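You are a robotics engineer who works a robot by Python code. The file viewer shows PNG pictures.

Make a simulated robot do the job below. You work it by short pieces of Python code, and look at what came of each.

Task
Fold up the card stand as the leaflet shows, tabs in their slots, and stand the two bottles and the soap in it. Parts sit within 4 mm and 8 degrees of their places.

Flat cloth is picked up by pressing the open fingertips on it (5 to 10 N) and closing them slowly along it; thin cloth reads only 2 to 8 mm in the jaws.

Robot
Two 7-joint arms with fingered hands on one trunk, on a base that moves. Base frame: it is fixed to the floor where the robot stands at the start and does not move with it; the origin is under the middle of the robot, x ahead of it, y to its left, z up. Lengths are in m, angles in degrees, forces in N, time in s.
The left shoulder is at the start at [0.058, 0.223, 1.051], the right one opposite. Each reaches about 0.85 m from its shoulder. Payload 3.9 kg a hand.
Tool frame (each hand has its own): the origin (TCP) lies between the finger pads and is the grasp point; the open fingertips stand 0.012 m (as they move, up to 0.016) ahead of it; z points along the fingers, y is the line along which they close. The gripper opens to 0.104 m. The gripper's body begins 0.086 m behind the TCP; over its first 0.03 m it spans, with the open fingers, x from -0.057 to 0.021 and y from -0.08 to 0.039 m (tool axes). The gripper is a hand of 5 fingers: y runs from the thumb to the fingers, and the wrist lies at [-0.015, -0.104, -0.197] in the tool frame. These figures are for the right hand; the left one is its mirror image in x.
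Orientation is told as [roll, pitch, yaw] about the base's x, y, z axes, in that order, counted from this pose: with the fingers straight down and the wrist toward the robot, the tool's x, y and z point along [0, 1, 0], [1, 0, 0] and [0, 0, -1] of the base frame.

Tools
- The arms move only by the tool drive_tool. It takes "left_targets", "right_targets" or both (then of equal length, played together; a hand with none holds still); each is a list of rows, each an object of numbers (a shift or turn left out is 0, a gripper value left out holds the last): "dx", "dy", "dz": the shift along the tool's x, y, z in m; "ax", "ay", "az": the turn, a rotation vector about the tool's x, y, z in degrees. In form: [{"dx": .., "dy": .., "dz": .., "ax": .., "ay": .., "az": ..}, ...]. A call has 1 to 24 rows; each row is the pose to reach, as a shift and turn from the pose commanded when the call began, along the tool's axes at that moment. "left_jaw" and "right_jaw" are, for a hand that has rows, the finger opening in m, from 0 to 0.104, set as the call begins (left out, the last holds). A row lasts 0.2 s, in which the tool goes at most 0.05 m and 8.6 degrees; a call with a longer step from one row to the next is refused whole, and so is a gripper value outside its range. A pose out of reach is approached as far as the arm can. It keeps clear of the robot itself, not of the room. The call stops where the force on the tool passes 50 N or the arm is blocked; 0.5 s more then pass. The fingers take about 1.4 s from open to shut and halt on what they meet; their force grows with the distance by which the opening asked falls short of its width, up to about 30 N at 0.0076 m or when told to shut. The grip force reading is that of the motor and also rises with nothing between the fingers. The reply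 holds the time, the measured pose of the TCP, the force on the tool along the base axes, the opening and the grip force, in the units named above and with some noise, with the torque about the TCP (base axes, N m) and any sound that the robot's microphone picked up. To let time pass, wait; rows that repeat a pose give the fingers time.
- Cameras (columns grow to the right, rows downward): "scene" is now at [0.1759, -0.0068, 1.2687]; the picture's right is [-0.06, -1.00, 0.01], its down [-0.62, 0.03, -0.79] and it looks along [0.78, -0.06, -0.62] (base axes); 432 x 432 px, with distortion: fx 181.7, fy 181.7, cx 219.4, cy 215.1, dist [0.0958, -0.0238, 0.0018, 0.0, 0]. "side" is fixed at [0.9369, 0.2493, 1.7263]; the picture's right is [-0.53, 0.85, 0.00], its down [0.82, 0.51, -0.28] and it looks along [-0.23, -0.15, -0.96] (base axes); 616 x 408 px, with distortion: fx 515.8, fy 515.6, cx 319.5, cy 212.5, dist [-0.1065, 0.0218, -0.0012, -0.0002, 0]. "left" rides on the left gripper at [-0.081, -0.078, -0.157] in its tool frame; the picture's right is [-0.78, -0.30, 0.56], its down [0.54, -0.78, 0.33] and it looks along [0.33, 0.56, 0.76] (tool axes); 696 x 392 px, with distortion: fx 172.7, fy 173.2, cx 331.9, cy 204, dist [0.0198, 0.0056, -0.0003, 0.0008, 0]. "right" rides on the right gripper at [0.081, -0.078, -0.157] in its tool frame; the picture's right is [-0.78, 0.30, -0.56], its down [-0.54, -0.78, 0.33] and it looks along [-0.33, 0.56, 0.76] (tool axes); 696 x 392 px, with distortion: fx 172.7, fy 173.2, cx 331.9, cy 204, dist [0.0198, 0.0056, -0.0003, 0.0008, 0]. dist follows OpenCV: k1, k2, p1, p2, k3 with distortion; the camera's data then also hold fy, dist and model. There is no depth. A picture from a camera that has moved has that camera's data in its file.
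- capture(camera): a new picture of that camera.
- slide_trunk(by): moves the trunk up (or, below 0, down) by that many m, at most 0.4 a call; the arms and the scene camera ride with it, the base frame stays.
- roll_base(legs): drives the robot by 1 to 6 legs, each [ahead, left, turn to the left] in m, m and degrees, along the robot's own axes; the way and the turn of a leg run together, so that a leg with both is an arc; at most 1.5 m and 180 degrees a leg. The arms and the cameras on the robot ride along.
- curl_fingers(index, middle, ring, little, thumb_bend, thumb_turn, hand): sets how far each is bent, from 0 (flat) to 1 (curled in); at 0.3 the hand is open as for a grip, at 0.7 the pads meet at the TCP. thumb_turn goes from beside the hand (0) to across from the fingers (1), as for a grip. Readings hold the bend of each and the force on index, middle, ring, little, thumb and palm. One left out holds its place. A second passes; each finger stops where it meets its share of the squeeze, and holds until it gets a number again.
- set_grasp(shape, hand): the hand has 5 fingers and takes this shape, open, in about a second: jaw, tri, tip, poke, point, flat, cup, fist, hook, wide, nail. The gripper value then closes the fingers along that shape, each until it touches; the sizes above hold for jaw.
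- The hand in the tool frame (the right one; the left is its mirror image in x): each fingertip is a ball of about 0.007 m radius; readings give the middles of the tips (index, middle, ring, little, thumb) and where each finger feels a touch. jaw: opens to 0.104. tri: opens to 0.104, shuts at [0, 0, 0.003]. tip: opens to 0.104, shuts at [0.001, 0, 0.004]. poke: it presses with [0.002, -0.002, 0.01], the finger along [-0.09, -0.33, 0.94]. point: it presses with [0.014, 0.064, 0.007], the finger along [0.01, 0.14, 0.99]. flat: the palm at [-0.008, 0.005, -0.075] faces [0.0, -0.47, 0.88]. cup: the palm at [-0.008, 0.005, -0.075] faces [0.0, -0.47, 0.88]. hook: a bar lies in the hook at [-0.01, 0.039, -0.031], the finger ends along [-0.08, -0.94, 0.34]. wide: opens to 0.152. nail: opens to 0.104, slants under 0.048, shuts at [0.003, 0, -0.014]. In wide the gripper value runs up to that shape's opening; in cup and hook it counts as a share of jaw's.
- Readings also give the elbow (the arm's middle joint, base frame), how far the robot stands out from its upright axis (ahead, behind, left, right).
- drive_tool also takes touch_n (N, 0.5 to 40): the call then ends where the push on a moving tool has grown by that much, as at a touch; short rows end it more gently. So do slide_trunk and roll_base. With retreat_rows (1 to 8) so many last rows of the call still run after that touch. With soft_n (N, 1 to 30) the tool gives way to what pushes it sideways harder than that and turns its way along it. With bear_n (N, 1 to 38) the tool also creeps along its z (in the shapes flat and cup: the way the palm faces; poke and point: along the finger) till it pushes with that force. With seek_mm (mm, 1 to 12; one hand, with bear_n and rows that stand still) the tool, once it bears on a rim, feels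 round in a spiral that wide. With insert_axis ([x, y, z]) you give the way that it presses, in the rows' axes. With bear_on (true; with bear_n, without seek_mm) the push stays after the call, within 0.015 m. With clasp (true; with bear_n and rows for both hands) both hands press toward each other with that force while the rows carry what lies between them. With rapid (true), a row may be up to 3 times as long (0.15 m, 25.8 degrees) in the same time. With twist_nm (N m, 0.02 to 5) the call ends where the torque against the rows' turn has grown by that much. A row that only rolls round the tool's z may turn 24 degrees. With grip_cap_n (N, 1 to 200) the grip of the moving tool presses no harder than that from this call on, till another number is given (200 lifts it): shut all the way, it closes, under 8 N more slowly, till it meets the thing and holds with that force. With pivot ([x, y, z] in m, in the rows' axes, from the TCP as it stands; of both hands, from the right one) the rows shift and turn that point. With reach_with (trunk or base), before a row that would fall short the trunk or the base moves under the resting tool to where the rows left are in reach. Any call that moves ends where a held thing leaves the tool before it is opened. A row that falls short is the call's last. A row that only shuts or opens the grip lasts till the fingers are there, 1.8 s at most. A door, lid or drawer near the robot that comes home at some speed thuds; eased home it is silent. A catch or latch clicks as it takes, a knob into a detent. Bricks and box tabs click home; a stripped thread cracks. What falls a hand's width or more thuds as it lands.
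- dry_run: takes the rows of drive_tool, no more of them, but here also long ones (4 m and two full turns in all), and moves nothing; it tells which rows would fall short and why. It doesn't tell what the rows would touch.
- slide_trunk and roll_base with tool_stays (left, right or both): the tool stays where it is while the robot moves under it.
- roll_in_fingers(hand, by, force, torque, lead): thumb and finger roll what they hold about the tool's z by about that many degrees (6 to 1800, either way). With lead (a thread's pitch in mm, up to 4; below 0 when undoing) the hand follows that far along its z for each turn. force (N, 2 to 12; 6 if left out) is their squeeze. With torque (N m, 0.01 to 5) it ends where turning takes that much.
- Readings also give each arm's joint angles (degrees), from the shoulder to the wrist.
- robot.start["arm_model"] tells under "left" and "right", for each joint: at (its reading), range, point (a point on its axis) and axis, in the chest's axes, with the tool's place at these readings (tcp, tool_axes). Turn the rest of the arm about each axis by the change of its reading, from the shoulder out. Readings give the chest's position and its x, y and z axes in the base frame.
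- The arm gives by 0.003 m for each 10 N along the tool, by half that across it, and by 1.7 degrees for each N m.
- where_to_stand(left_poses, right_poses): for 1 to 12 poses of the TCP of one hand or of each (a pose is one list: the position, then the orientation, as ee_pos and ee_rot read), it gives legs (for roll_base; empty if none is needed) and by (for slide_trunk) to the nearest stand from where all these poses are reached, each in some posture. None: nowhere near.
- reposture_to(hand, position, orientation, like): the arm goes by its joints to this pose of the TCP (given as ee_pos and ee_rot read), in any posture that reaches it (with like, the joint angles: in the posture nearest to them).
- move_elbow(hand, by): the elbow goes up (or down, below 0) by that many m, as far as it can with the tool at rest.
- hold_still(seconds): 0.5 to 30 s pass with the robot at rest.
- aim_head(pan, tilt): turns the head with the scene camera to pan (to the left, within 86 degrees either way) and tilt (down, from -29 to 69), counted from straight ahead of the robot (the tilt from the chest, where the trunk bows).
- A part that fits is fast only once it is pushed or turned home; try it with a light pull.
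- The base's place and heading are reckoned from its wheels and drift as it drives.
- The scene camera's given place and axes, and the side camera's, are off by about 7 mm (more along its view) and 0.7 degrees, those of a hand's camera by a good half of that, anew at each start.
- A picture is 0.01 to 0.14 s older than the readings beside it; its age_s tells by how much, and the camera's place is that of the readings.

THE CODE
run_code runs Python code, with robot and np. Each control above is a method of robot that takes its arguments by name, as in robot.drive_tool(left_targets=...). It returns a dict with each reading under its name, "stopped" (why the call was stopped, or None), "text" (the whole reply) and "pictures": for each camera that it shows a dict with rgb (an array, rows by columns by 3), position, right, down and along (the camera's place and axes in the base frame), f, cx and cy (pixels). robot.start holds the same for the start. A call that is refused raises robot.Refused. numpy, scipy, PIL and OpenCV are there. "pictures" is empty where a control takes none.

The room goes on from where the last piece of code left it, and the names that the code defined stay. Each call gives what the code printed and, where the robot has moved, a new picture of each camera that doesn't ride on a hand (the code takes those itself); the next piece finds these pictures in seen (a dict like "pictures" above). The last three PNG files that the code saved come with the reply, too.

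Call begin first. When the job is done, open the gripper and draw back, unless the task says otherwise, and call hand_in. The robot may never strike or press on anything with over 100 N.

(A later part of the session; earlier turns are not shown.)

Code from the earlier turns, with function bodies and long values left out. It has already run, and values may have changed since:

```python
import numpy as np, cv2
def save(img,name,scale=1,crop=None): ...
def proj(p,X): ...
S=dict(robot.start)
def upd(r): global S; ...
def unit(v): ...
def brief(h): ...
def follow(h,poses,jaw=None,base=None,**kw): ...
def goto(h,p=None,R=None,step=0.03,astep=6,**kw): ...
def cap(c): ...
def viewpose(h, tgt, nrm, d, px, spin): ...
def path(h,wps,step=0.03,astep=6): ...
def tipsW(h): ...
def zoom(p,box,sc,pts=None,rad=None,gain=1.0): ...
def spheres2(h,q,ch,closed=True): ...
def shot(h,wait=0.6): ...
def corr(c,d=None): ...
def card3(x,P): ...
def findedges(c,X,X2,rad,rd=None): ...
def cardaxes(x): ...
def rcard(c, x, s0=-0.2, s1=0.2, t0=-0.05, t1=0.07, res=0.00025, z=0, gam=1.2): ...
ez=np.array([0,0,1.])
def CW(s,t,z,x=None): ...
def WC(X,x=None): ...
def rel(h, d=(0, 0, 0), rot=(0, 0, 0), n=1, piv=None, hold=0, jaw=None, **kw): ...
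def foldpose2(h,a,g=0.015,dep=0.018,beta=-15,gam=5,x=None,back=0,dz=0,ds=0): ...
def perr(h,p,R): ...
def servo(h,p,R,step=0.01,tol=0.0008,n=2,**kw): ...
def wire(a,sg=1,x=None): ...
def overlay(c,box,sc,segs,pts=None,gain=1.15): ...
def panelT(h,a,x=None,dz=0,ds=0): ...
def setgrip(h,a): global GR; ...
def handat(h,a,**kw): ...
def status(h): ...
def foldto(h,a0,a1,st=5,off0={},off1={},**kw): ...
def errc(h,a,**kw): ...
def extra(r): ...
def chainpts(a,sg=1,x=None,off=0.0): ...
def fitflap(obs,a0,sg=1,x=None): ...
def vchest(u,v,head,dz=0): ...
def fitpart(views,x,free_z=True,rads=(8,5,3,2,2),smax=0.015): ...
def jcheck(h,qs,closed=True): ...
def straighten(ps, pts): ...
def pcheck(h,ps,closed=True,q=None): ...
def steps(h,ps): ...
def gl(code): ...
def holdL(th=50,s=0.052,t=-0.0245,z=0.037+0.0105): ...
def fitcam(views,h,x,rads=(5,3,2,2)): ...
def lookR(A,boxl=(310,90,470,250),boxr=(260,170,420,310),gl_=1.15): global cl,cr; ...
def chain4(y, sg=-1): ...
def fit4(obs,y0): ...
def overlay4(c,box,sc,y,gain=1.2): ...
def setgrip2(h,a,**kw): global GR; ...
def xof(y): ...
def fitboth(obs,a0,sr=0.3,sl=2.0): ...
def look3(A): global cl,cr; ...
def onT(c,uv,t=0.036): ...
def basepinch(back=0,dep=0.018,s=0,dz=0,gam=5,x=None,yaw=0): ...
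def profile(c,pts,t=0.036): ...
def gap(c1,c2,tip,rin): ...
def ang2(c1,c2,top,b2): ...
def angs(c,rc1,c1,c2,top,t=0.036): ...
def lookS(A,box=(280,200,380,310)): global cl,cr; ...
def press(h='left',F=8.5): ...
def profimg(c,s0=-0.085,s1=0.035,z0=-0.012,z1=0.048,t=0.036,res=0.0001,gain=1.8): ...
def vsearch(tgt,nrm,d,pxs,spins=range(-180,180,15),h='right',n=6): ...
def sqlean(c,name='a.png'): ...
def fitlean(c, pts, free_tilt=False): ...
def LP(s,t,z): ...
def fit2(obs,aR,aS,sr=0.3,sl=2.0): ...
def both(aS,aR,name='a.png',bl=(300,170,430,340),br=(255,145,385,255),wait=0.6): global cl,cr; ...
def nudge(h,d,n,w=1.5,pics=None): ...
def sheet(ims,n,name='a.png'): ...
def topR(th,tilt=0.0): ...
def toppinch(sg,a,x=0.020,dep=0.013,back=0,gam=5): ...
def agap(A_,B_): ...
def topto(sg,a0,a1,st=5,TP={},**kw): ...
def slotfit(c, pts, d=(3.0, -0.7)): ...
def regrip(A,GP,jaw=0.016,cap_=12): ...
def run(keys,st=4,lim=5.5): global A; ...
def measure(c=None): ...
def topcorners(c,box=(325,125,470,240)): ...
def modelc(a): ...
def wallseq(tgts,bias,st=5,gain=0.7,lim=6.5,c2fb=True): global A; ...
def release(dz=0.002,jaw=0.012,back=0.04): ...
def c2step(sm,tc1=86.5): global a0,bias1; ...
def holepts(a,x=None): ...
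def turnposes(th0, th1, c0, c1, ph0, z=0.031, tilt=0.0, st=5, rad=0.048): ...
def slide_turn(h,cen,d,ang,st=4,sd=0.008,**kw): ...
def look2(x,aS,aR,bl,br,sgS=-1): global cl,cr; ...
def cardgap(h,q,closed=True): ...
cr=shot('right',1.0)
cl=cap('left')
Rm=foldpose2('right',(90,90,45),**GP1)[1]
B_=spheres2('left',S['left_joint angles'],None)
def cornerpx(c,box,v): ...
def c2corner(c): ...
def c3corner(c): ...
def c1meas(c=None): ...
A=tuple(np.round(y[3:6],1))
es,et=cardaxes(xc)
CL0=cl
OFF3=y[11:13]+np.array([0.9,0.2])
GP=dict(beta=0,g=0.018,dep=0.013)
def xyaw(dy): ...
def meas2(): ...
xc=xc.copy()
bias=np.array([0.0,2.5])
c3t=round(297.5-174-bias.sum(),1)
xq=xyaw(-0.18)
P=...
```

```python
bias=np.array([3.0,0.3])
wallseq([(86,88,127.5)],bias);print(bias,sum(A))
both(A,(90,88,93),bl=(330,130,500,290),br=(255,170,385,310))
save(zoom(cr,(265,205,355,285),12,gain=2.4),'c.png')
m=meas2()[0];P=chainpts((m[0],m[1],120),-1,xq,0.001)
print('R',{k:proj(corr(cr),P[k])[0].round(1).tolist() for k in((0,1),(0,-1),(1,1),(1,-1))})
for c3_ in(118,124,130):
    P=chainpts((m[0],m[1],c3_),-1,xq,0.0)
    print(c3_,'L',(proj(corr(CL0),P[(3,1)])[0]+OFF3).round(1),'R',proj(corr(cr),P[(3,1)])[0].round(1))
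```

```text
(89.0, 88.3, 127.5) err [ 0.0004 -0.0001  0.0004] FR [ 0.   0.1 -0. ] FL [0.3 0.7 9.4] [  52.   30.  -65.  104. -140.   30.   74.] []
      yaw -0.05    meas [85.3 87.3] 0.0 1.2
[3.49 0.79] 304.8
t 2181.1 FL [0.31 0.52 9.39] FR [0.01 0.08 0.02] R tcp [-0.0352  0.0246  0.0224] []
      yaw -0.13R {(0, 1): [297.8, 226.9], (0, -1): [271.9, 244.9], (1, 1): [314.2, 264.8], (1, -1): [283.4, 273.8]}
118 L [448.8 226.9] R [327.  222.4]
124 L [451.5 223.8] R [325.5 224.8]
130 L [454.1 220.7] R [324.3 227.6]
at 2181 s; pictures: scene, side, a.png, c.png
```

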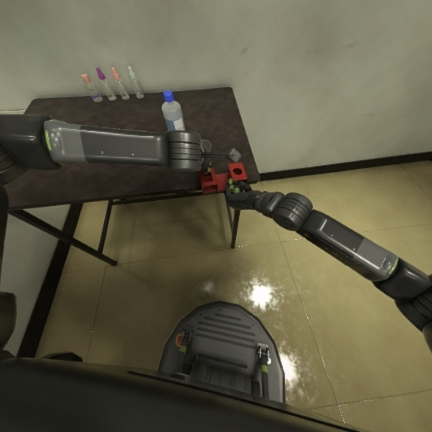

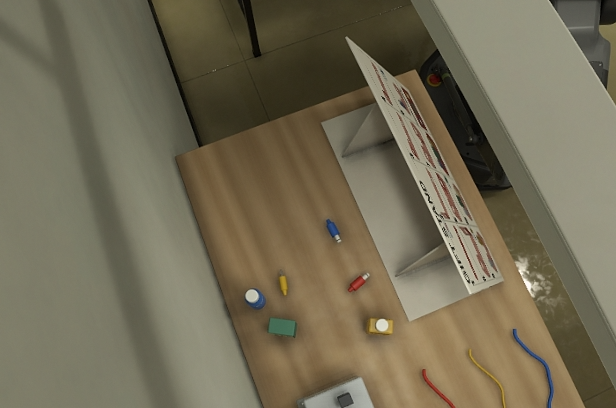

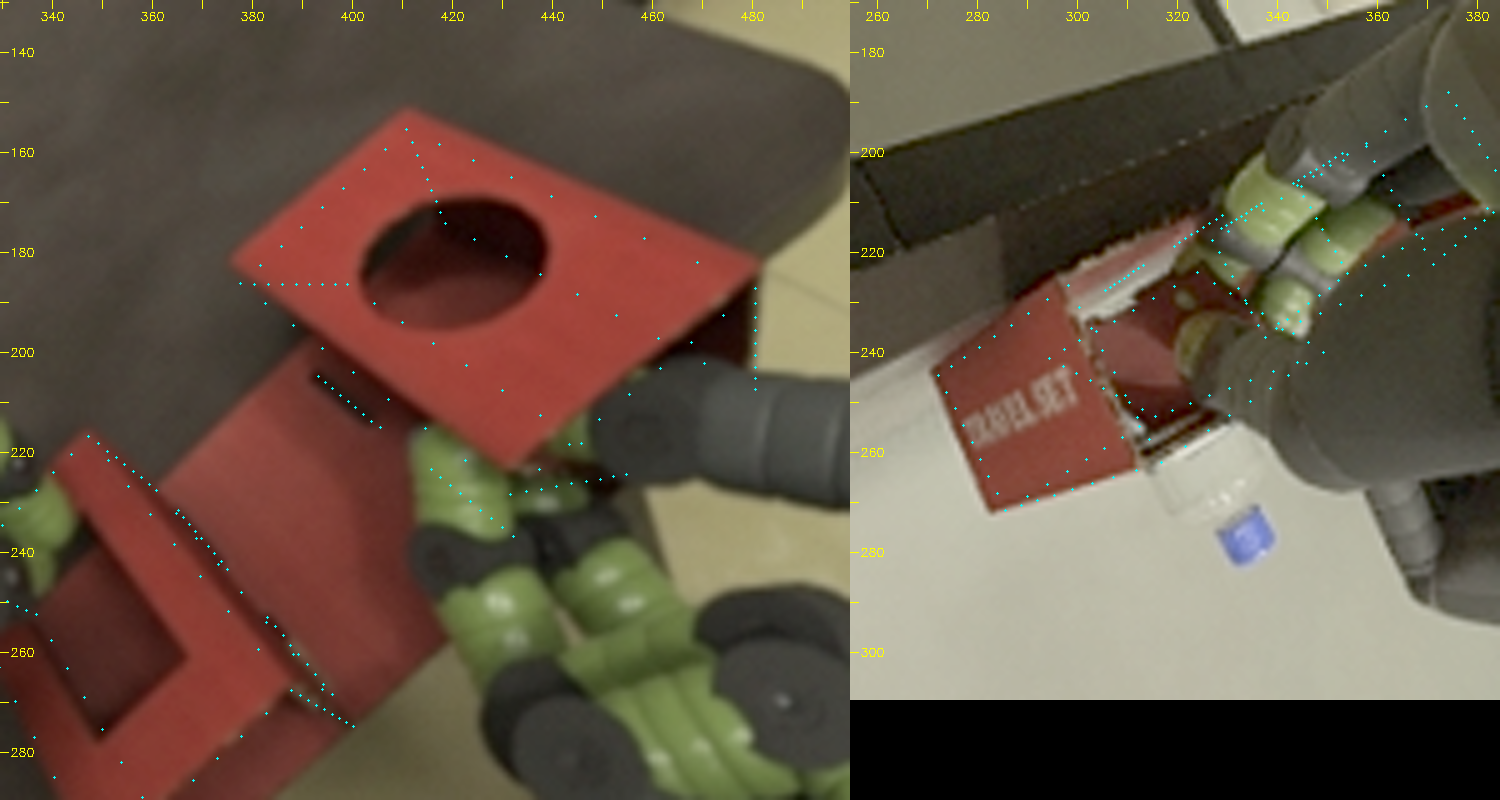

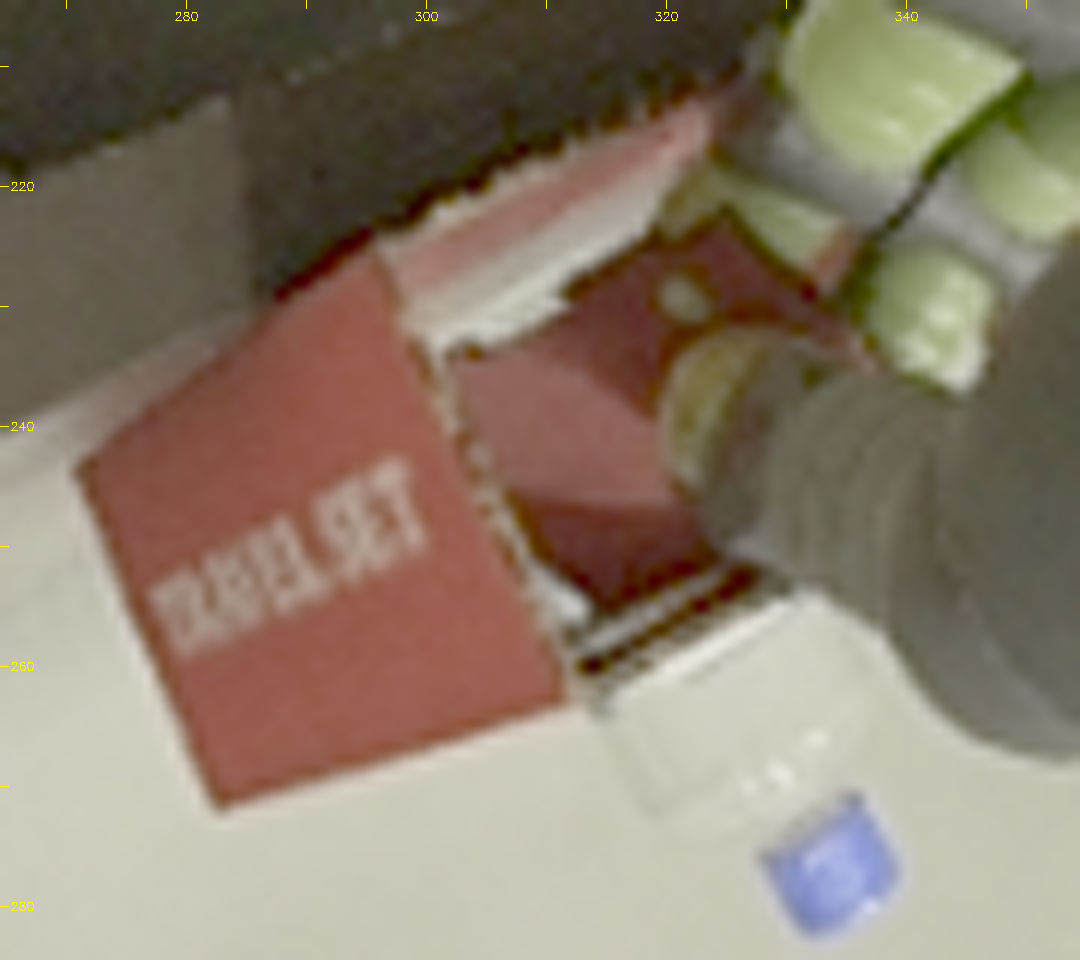

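```python
bias=np.array([2.8,0.8])
wallseq([(86,88,119),(86,87.5,111),(86,87.5,104)],bias);print(bias,sum(A))
both(A,(90,88,93),bl=(330,130,500,290),br=(255,170,385,310))
save(profimg(cr,s0=-0.09,s1=0.0,gain=2.2),'b.png')
```

```text
(88.8, 88.8, 119) err [-0.0013  0.0003  0.0005] FR [-2.4  0.4 -0.1] FL [ 0.8 -0.   9.4] [  51.   30.  -65.  103. -134.   23.   73.] []
      yaw -0.82    meas [86.6 86.8] 0.0 1.1
(88.4, 89.1, 111) err [ 0.0003  0.0008 -0.0006] FR [-2.7  1.5  1.4] FL [0.9 0.  8.9] [  51.   31.  -67.  101. -126.   14.   71.] []
      yaw -0.77    meas [87.8 85.9] 0.0 1.5
(87.1, 90.3, 104) err [ 0.0004 -0.0009 -0.0003] FR [-0.6  1.6  0.1] FL [ 0.5 -0.5  9.2] [  54.   32.  -73.   98. -117.    5.   70.] []
      yaw 0.01    meas [88.3 85.8] 0.0 1.3
[-0.49  3.95] 281.4
t 2187.1 FL [ 0.66 -0.99  9.56] FR [-1.15  0.86 -0.17] R tcp [-0.0295  0.0238  0.0186] []
at 2187 s; pictures: scene, side, a.png, b.png
```

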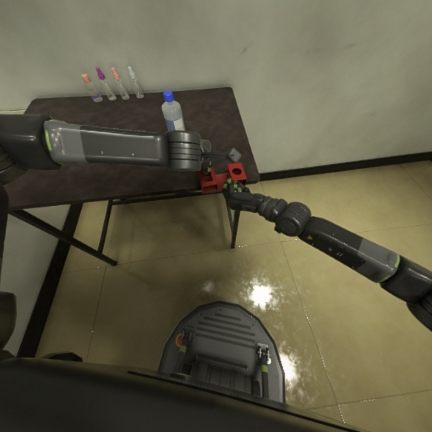

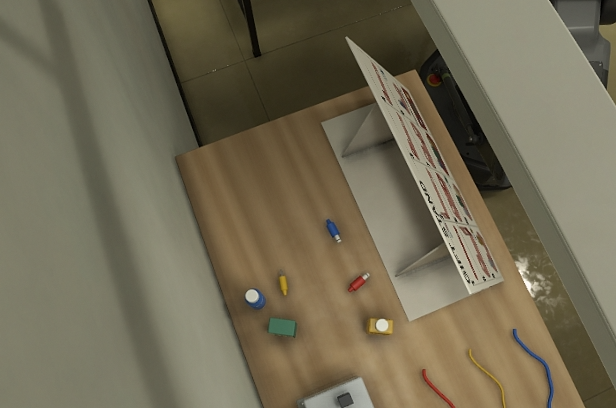

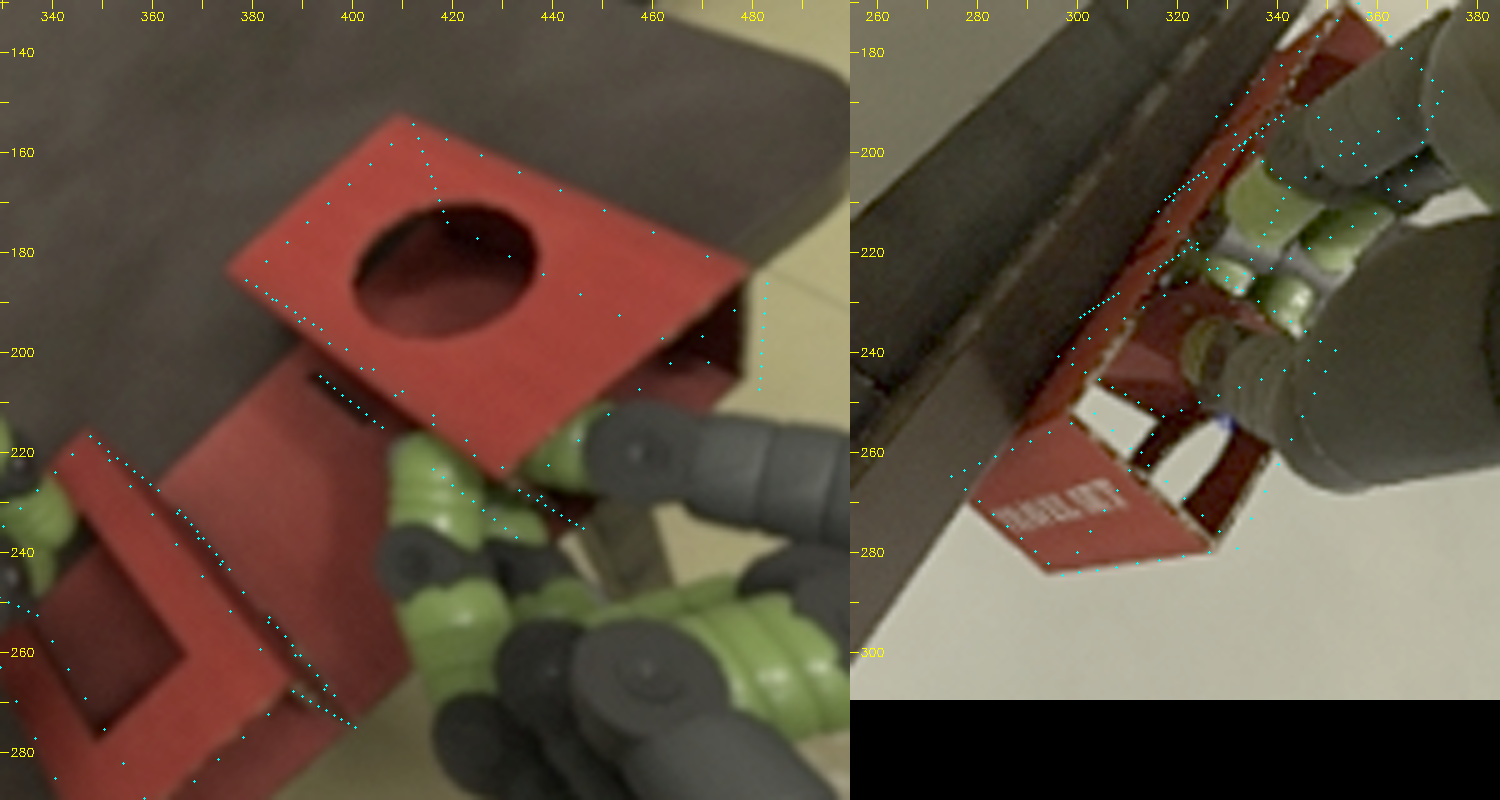

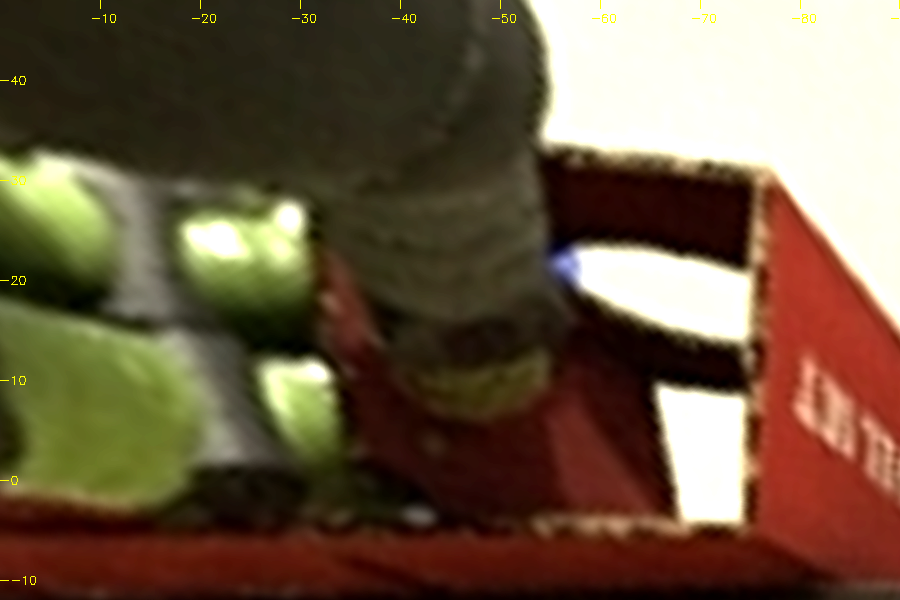

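```python
r=rel('right',0.002*ez+0.002*es,n=2,hold=3,jaw=0.011);extra(r)
r=upd(robot.hold_still(seconds=0.8));extra(r);print(WC(xc[:3]+np.array(S['right_mean force'])).round(1),meas2())
r=rel('right',0.012*et+0.001*ez+0.001*es,n=4);extra(r);print(meas2())
r=rel('right',0.028*et+0.001*ez,n=4);extra(r)
r=upd(robot.hold_still(seconds=1.5));extra(r);print(meas2())
both((89,90,91),(90,88,93),bl=(330,130,500,290),br=(255,170,385,310))
save(profimg(cr,s0=-0.09,s1=0.0,gain=2.2),'b.png')
```

```text
[]
[]
      yaw -0.02[0.3 0.2 0.4] (array([88.8, 84.6]), 0.0, 1.1)
[]
      yaw 0.12(array([89. , 85.3]), 0.0, 1.1)
[]
[]
      yaw 0.24(array([88.6, 85.7]), 0.0, 1.0)
t 2194.0 FL [0.25 0.1  8.97] FR [0.24 0.25 0.1 ] R tcp [-0.0264  0.0644  0.0217] []
at 2194 s; pictures: scene, side, a.png, b.png
```

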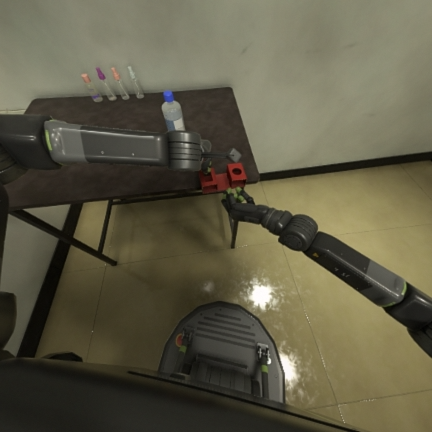

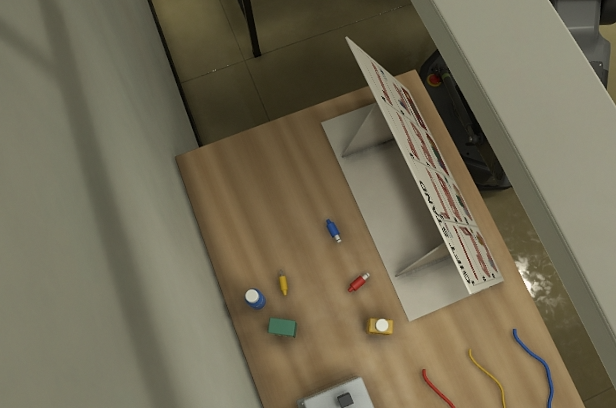

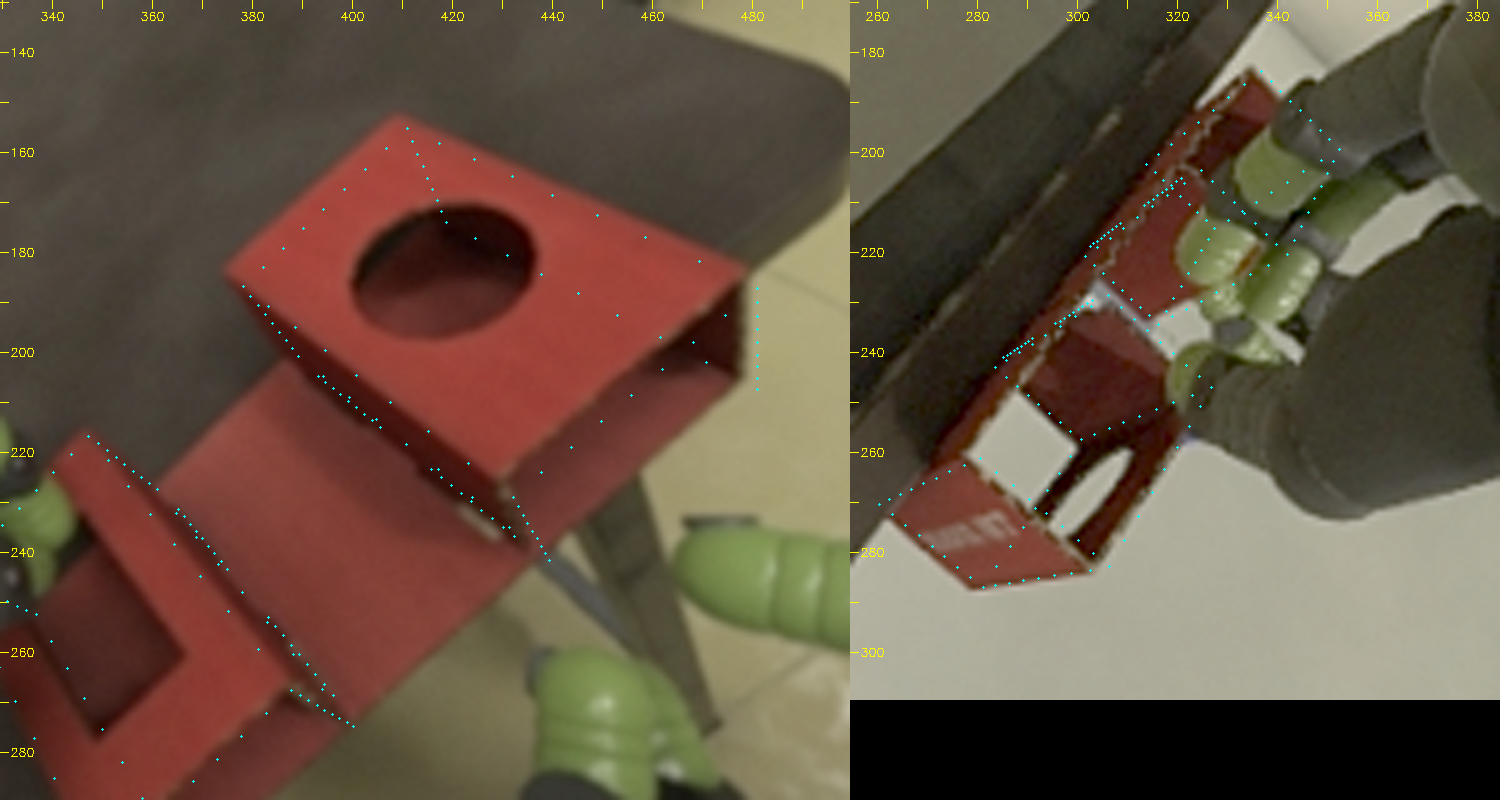

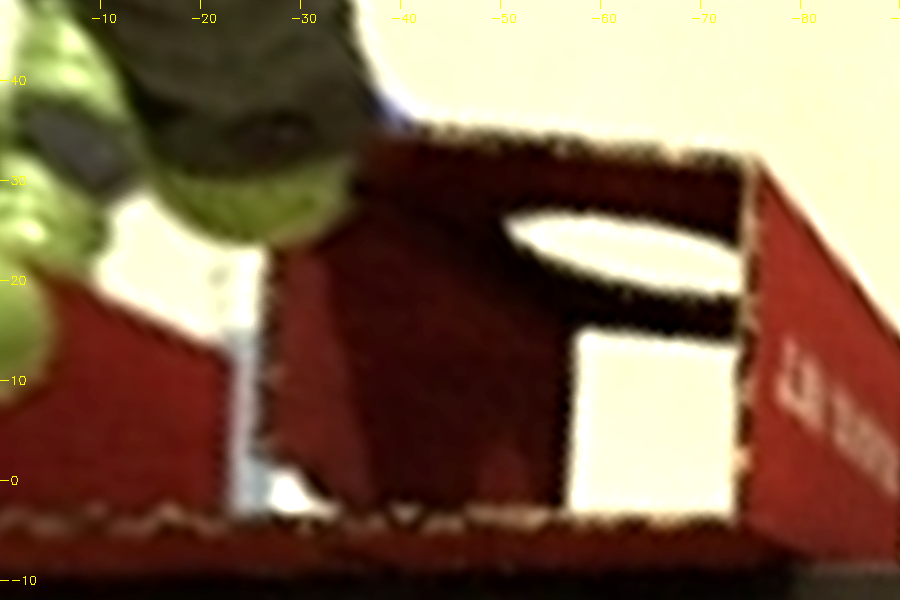

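```python
xc=xyaw(0.2);es,et=cardaxes(xc)
Rq=foldpose2('right',(90,90,90),**GP)[1]
r=goto('right',CW(-0.047,0.064,0.029),Rq,step=0.008,jaw=0.066)
servo('right',CW(-0.047,0.064,0.029),Rq);print(WC(tipsW('right'))[[0,1,4]].round(4))
r=goto('right',CW(-0.047,0.030,0.029),Rq,step=0.006,touch_n=3);print(r['stopped'])
upd(robot.hold_still(seconds=0.6));print(WC(tipsW('right'))[4].round(4),meas2())
for k in range(8):
    r=rel('right',0.001*es,n=1,hold=1);hd=[l for l in r['text'].split('\n') if 'heard' in l]
    r=upd(robot.hold_still(seconds=1.0));hd+=[l for l in r['text'].split('\n') if 'heard' in l]
    m=meas2();print(WC(tipsW('right'))[4].round(4),m,WC(xc[:3]+np.array(S['right_mean force'])).round(1),hd)
    if hd or m[0][0]>93.5 or m[0].sum()>179:break
both((90,90,90),(90,88,93),bl=(330,130,500,290),br=(255,170,385,310))
```

```text
servo right [0.0012 0.1498]
[[-0.0068  0.0636  0.0187]
 [-0.0066  0.0632  0.0365]
 [-0.0869  0.0569  0.0277]]
None
      yaw 0.26[-0.0853  0.0237  0.0292] (array([88.7, 85.6]), 0.0, 1.0)
      yaw 0.29[-0.0854  0.0236  0.0292] (array([88.7, 86. ]), 0.0, 0.9) [ 0.1  0.4 -0.1] []
      yaw 0.28[-0.0852  0.0223  0.03  ] (array([88.7, 85.8]), 0.0, 1.0) [ 0.1 -0.   0.1] []
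      yaw 0.2[-0.0836  0.0233  0.0298] (array([89.1, 85.2]), 0.0, 1.1) [-0.1  0.4 -0.1] []
      yaw 0.14[-0.0827  0.024   0.0284] (array([89. , 85.2]), 0.0, 1.1) [-0.   0.2 -0.1] []
      yaw 0.14[-0.0811  0.023   0.0291] (array([89. , 85.4]), 0.0, 1.1) [-0.6  0.2 -0.4] []
      yaw -0.04[-0.0827  0.0238  0.029 ] (array([89. , 85.4]), 0.0, 1.0) [-1.   0.2  0. ] []
      yaw -0.38[-0.0815  0.0235  0.03  ] (array([89.1, 85.1]), 0.0, 1.2) [-1.5  0.4  0. ] []
      yaw -0.8[-0.0789  0.024   0.0293] (array([90.2, 85. ]), 0.0, 1.1) [-2.2  0.7  0.1] []
t 2213.9 FL [ 1.1  -0.58  9.04] FR [-2.57  0.82 -0.08] R tcp [-0.0387  0.0302  0.0297] []
at 2214 s; pictures: scene, side, a.png
```

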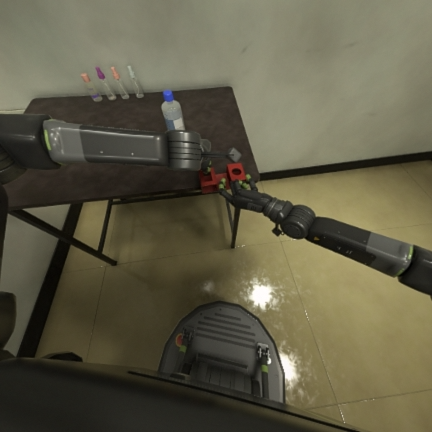

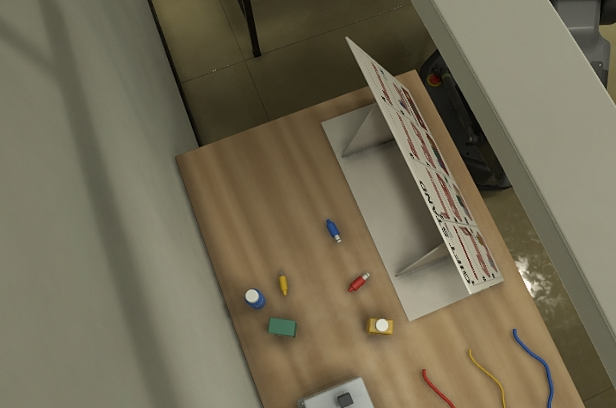

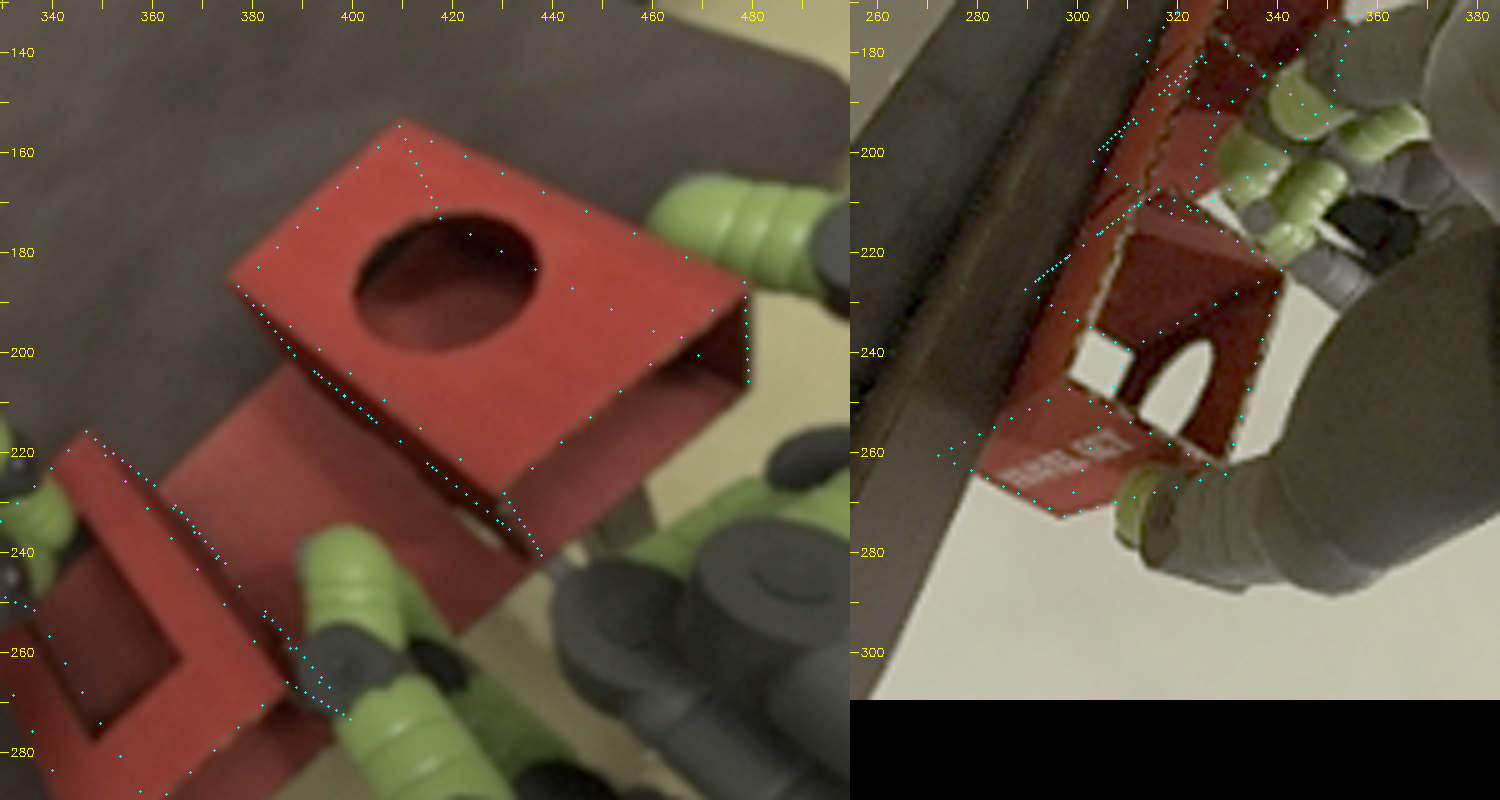

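```python
r=rel('right',-0.011*es,n=4);extra(r);upd(robot.hold_still(seconds=0.6));print(meas2(),WC(tipsW('right'))[[0,1,4]].round(4))
r=rel('right',-0.002*es,n=1,hold=2,jaw=0.056);upd(robot.hold_still(seconds=0.6));print(meas2(),WC(tipsW('right'))[[0,1,4]].round(4))
for k in range(10):
    r=rel('right',0.001*es,n=1,hold=1);hd=[l for l in r['text'].split('\n') if 'heard' in l]
    r=upd(robot.hold_still(seconds=1.0));hd+=[l for l in r['text'].split('\n') if 'heard' in l]
    m=meas2();print(WC(tipsW('right'))[4].round(4),m,WC(xc[:3]+np.array(S['right_mean force'])).round(1),hd)
    if hd or m[0][0]>93.5 or m[0].sum()>179 or np.linalg.norm(S['right_mean force'])>1.6:break
both((90,90,90),(90,88,93),bl=(330,130,500,290),br=(255,170,385,310))
```

```text
[]
      yaw -0.85(array([90.8, 84.9]), 0.0, 1.0) [[-0.0088  0.0287  0.0202]
 [-0.0086  0.0282  0.038 ]
 [-0.0892  0.023   0.0289]]
      yaw -0.65(array([90.9, 84.7]), 0.0, 1.2) [[-0.0163  0.029   0.0196]
 [-0.0157  0.0307  0.0389]
 [-0.0861  0.0251  0.0302]]
      yaw -0.63[-0.0861  0.0238  0.0288] (array([90.9, 84.8]), 0.0, 1.1) [ 0.  -0.  -0.4] []
      yaw -0.62[-0.0859  0.0245  0.0295] (array([91. , 84.9]), 0.0, 1.1) [-0.2  0.1 -0. ] []
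      yaw -0.6[-0.0833  0.0254  0.0295] (array([91. , 84.8]), 0.0, 1.2) [-0.1 -0.2  0.1] []
      yaw -0.46[-0.0836  0.0241  0.0293] (array([90.7, 85.3]), 0.0, 1.0) [-0.4 -0.  -0. ] []
      yaw -0.47[-0.0813  0.0252  0.0286] (array([90.7, 85.1]), 0.0, 1.1) [ 0.2 -0.1  0. ] []
      yaw -0.48[-0.0812  0.0234  0.0306] (array([91.1, 84.9]), 0.0, 1.1) [-0.2 -0.2 -0.2] []
      yaw -0.58[-0.082   0.0248  0.0289] (array([91. , 84.7]), 0.0, 1.1) [-0.7  0.  -0.3] []
      yaw -0.5[-0.0792  0.0232  0.0303] (array([90.7, 85.4]), 0.0, 0.9) [-1.5 -0.1  0.1] []
      yaw -1.13[-0.0782  0.0251  0.0296] (array([91. , 85.1]), 0.0, 1.0) [-1.8  0.1 -0.2] []
t 2231.3 FL [ 1.28 -0.47  8.68] FR [-1.94  0.39  0.02] R tcp [-0.0422  0.0304  0.0302] []
at 2231 s; pictures: scene, side, a.png
```

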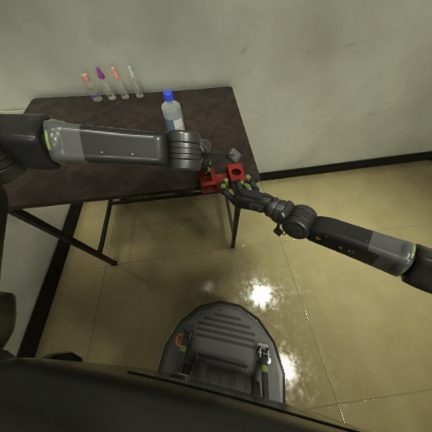

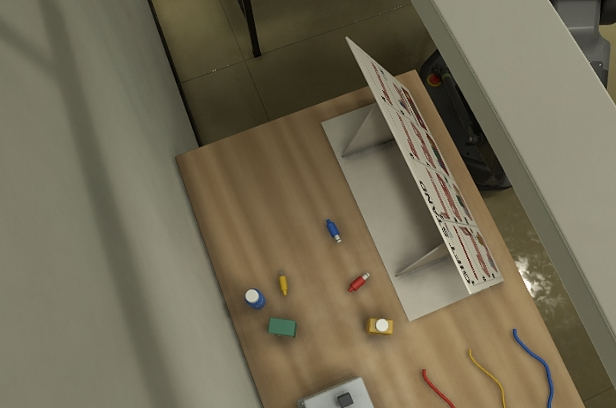

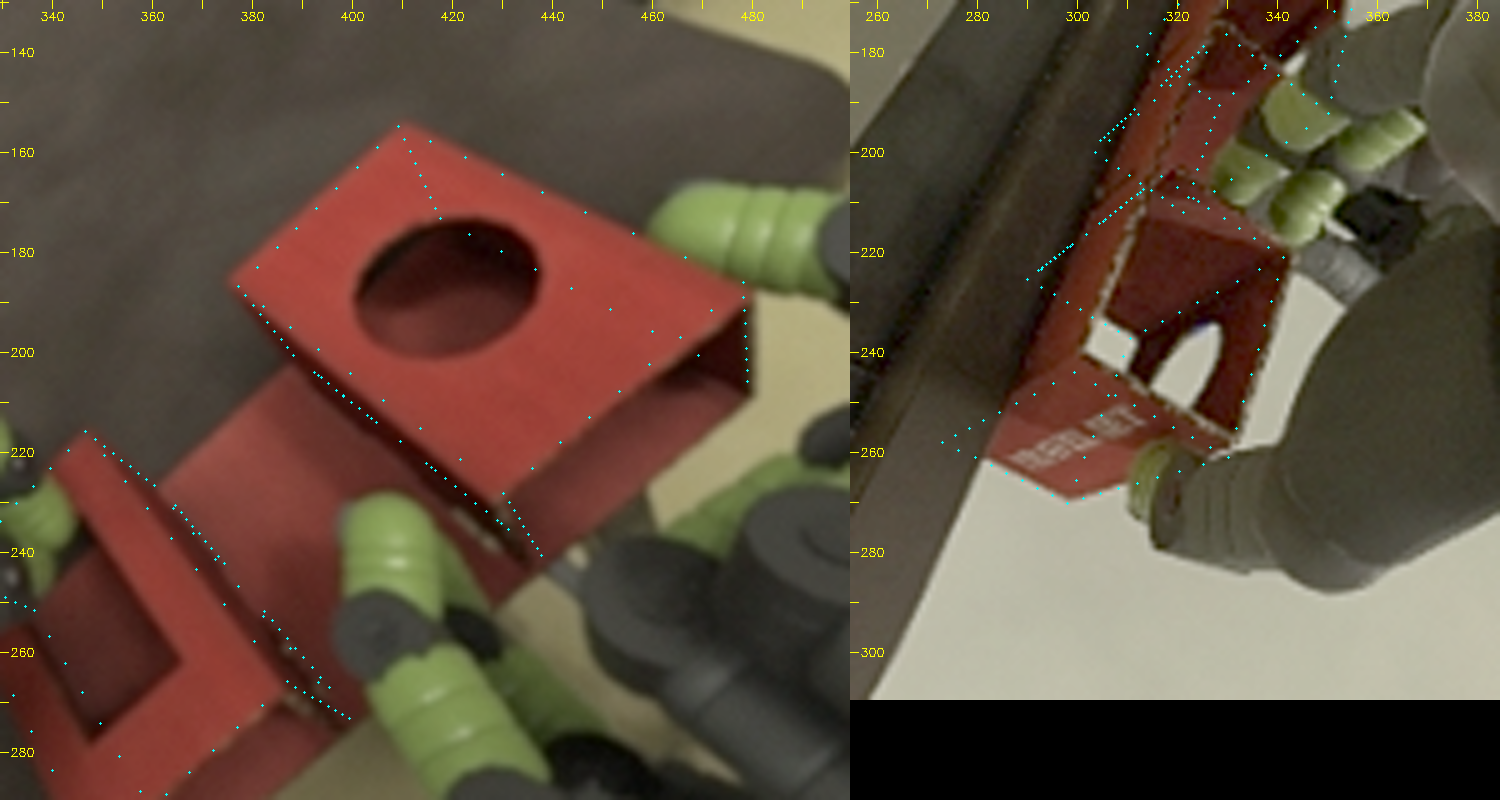

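```python
r=rel('right',-0.009*es,n=4);extra(r);upd(robot.hold_still(seconds=0.6));print(meas2())
r=rel('right',0.045*et,n=4);extra(r);r=rel('right',0.015*et,n=1,hold=2,jaw=0.014)
xc=xyaw(-1.0);es,et=cardaxes(xc);ZC=0.04
pv,Rv=viewpose('right',CW(-0.03,0.036,0.008),unit(et+0.06*ez),0.23,(232,275),15);print(WC(pv))
ps=path('right',[(pv+0.01*et-0.03*ez,Rv),(pv,Rv)]);Q=pcheck('right',ps);print(agap(spheres2('right',Q[-1],None),B_))
```

```text
[]
      yaw -1.04(array([91.2, 84.4]), 0.0, 1.0)
[]
[0.015  0.0929 0.0984]
right 6 err 0.0001 marg 22.8 clear [0.671 0.626 0.974 0.07  0.088] card 0.043 arm 0.03 q [  15.    7.  -32.  121. -139.   33.   83.]
(np.float64(0.031), np.int64(8), np.int64(27), [0.041, 0.135, 0.145], np.float64(0.014), [0.102, 0.12, 0.209], np.float64(0.045))
at 2235 s; pictures: scene, side
```

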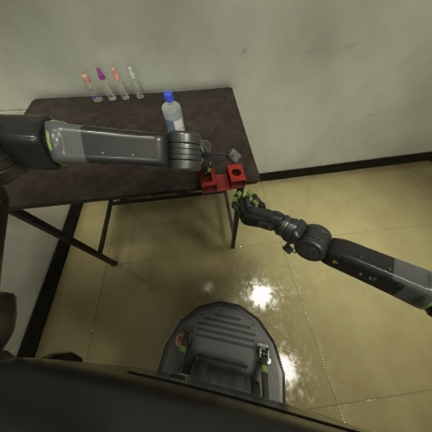

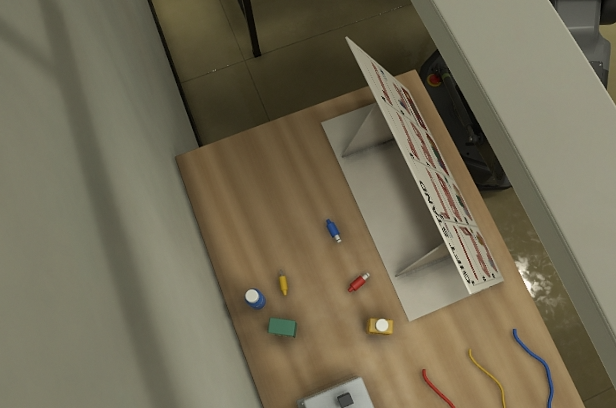

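```python
r=follow('right',ps);extra(r);cr=shot('right',1.0);brief('right')
save(profimg(cr,s0=-0.085,s1=0.085,res=0.00012,gain=1.6),'b.png')
uv=proj(corr(cr),CW(-0.03,0.036,0.012))[0].astype(int);print(uv)
save(zoom(cr,(uv[0]-40,uv[1]-50,uv[0]+45,uv[1]+55),10,gain=1.8),'c.png')
cl=cap('left');cl['hand']='left';save(zoom(cl,(365,145,490,260),9,gain=1.8),'a.png')
```

```text
[]
right t 2238.1 UV [-0.2724  0.3086  0.8591] rot [-80.8, -17.0, -39.5] F [0.6, -0.3, 0.5] w 0.0151 ff 0.0 [0.1, 0.0, 0.0, 0.1, 0.0, 0.0] q [15.6, 7.0, -33.0, 121.5, -139.7, 32.5, 84.5] elb [0.1778 0.4894 0.7282] stop None
[232 275]
at 2238 s; pictures: scene, side, b.png, c.png, a.png
```

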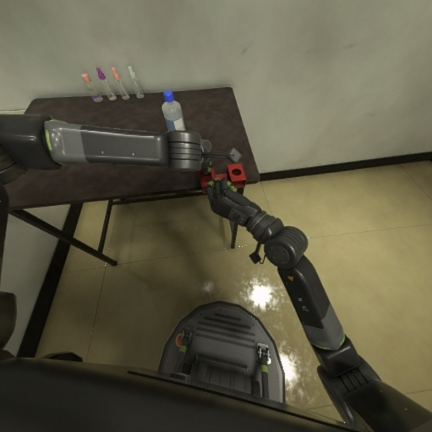

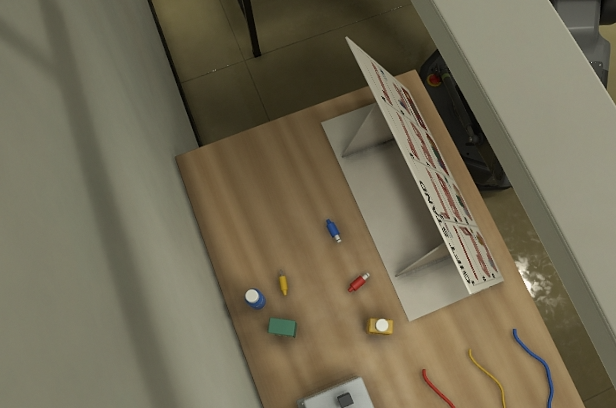

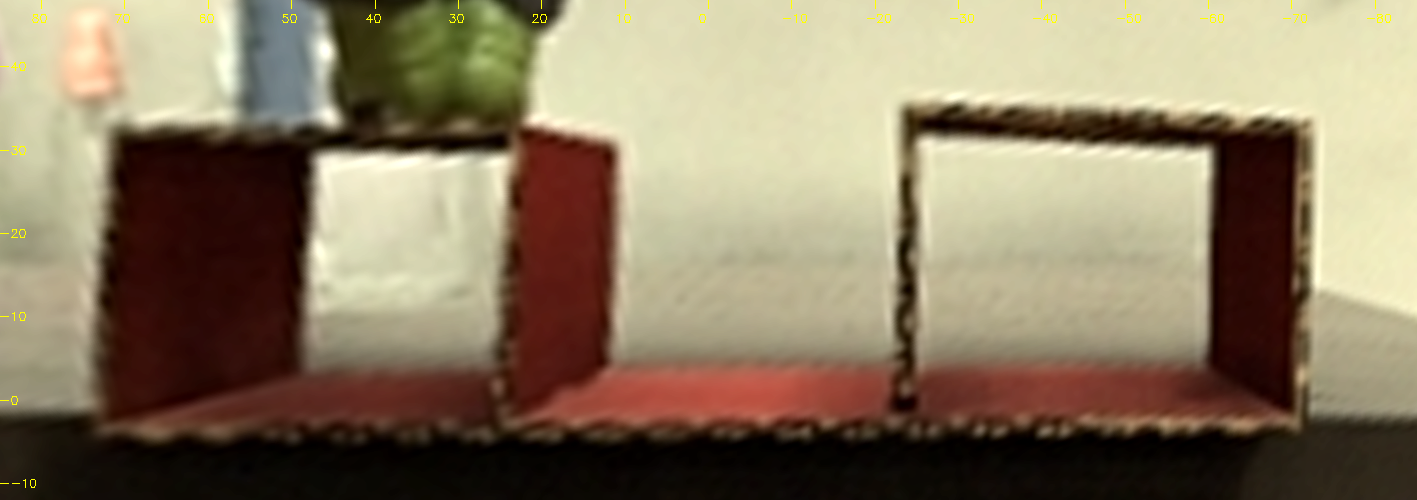

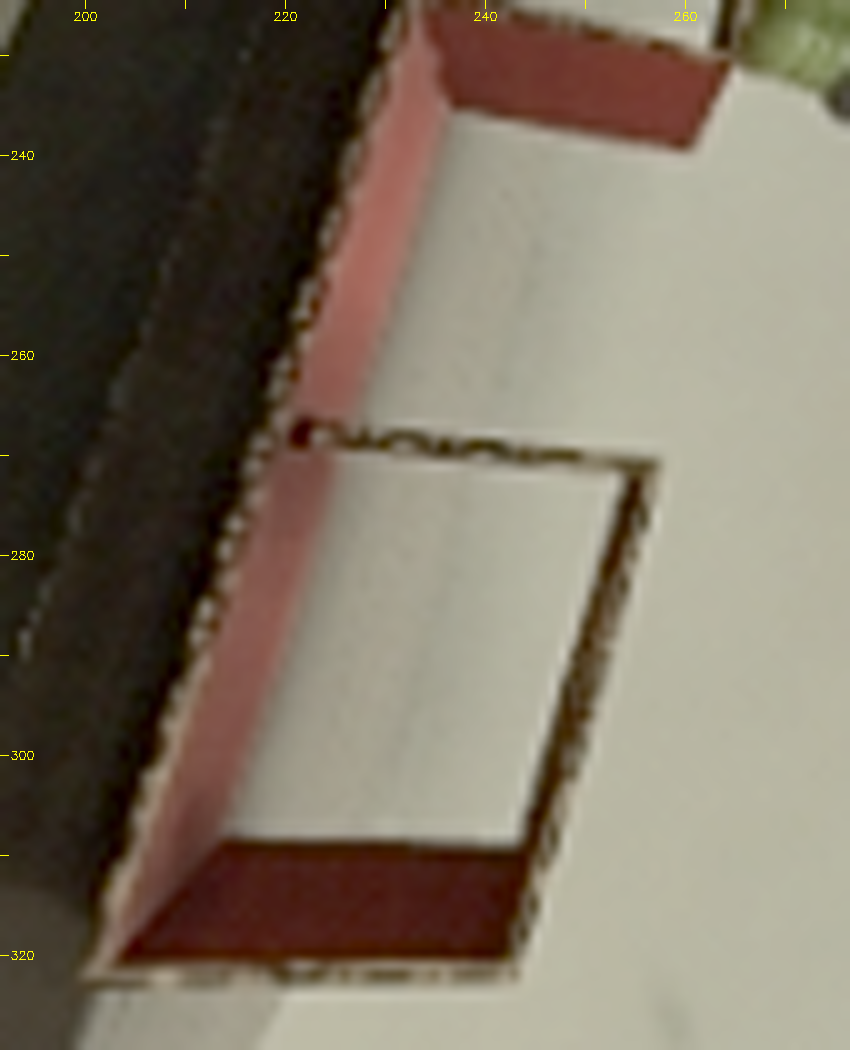

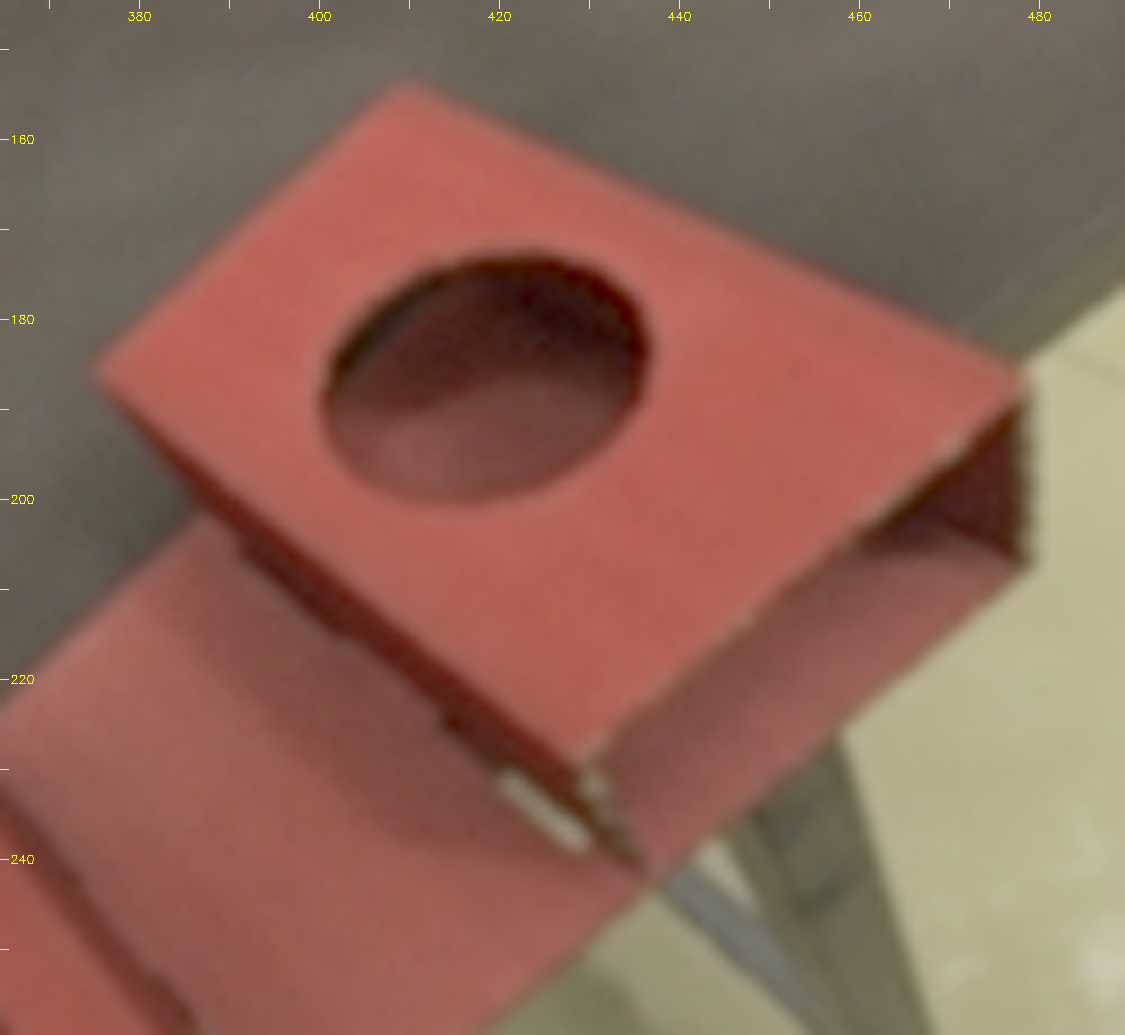

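```python
pt,Rt=toppinch(-1,(90,88),x=0.032,dep=0.013)
ps=path('right',[(pv+0.02*et-0.04*ez-0.03*es,Rv),(pt+0.06*et,Rm),(pt+0.04*et,Rt)]);Q=pcheck('right',ps)
r=follow('right',ps,jaw=0.011);extra(r);servo('right',pt+0.02*et,Rt,step=0.006)
r=goto('right',pt,Rt,step=0.005,touch_n=2.5);print(r['stopped']);upd(robot.hold_still(seconds=0.5));print(WC(tipsW('right'))[[0,1,4]].round(4),meas2())
both((90,88,90),(90,88,93),bl=(330,130,500,290),br=(255,170,385,310))
```

```text
right 16 err 0.0001 marg 23.0 clear [0.679 0.628 0.988 0.034 0.113] card 0.018 arm 0.051 q [  36.   17.  -74.   80. -115.  -70.  137.]
[]
servo right [0.0017 0.5209]
None
      yaw -0.88[[-0.0302  0.0217  0.0471]
 [-0.0483  0.0207  0.0474]
 [-0.0379  0.0204  0.0219]] (array([91.2, 85.3]), 0.0, 1.1)
t 2247.8 FL [-0.22 -0.13  8.88] FR [ 0.07 -0.18 -0.02] R tcp [-0.0387  0.0242  0.0347] []
at 2248 s; pictures: scene, side, a.png
```

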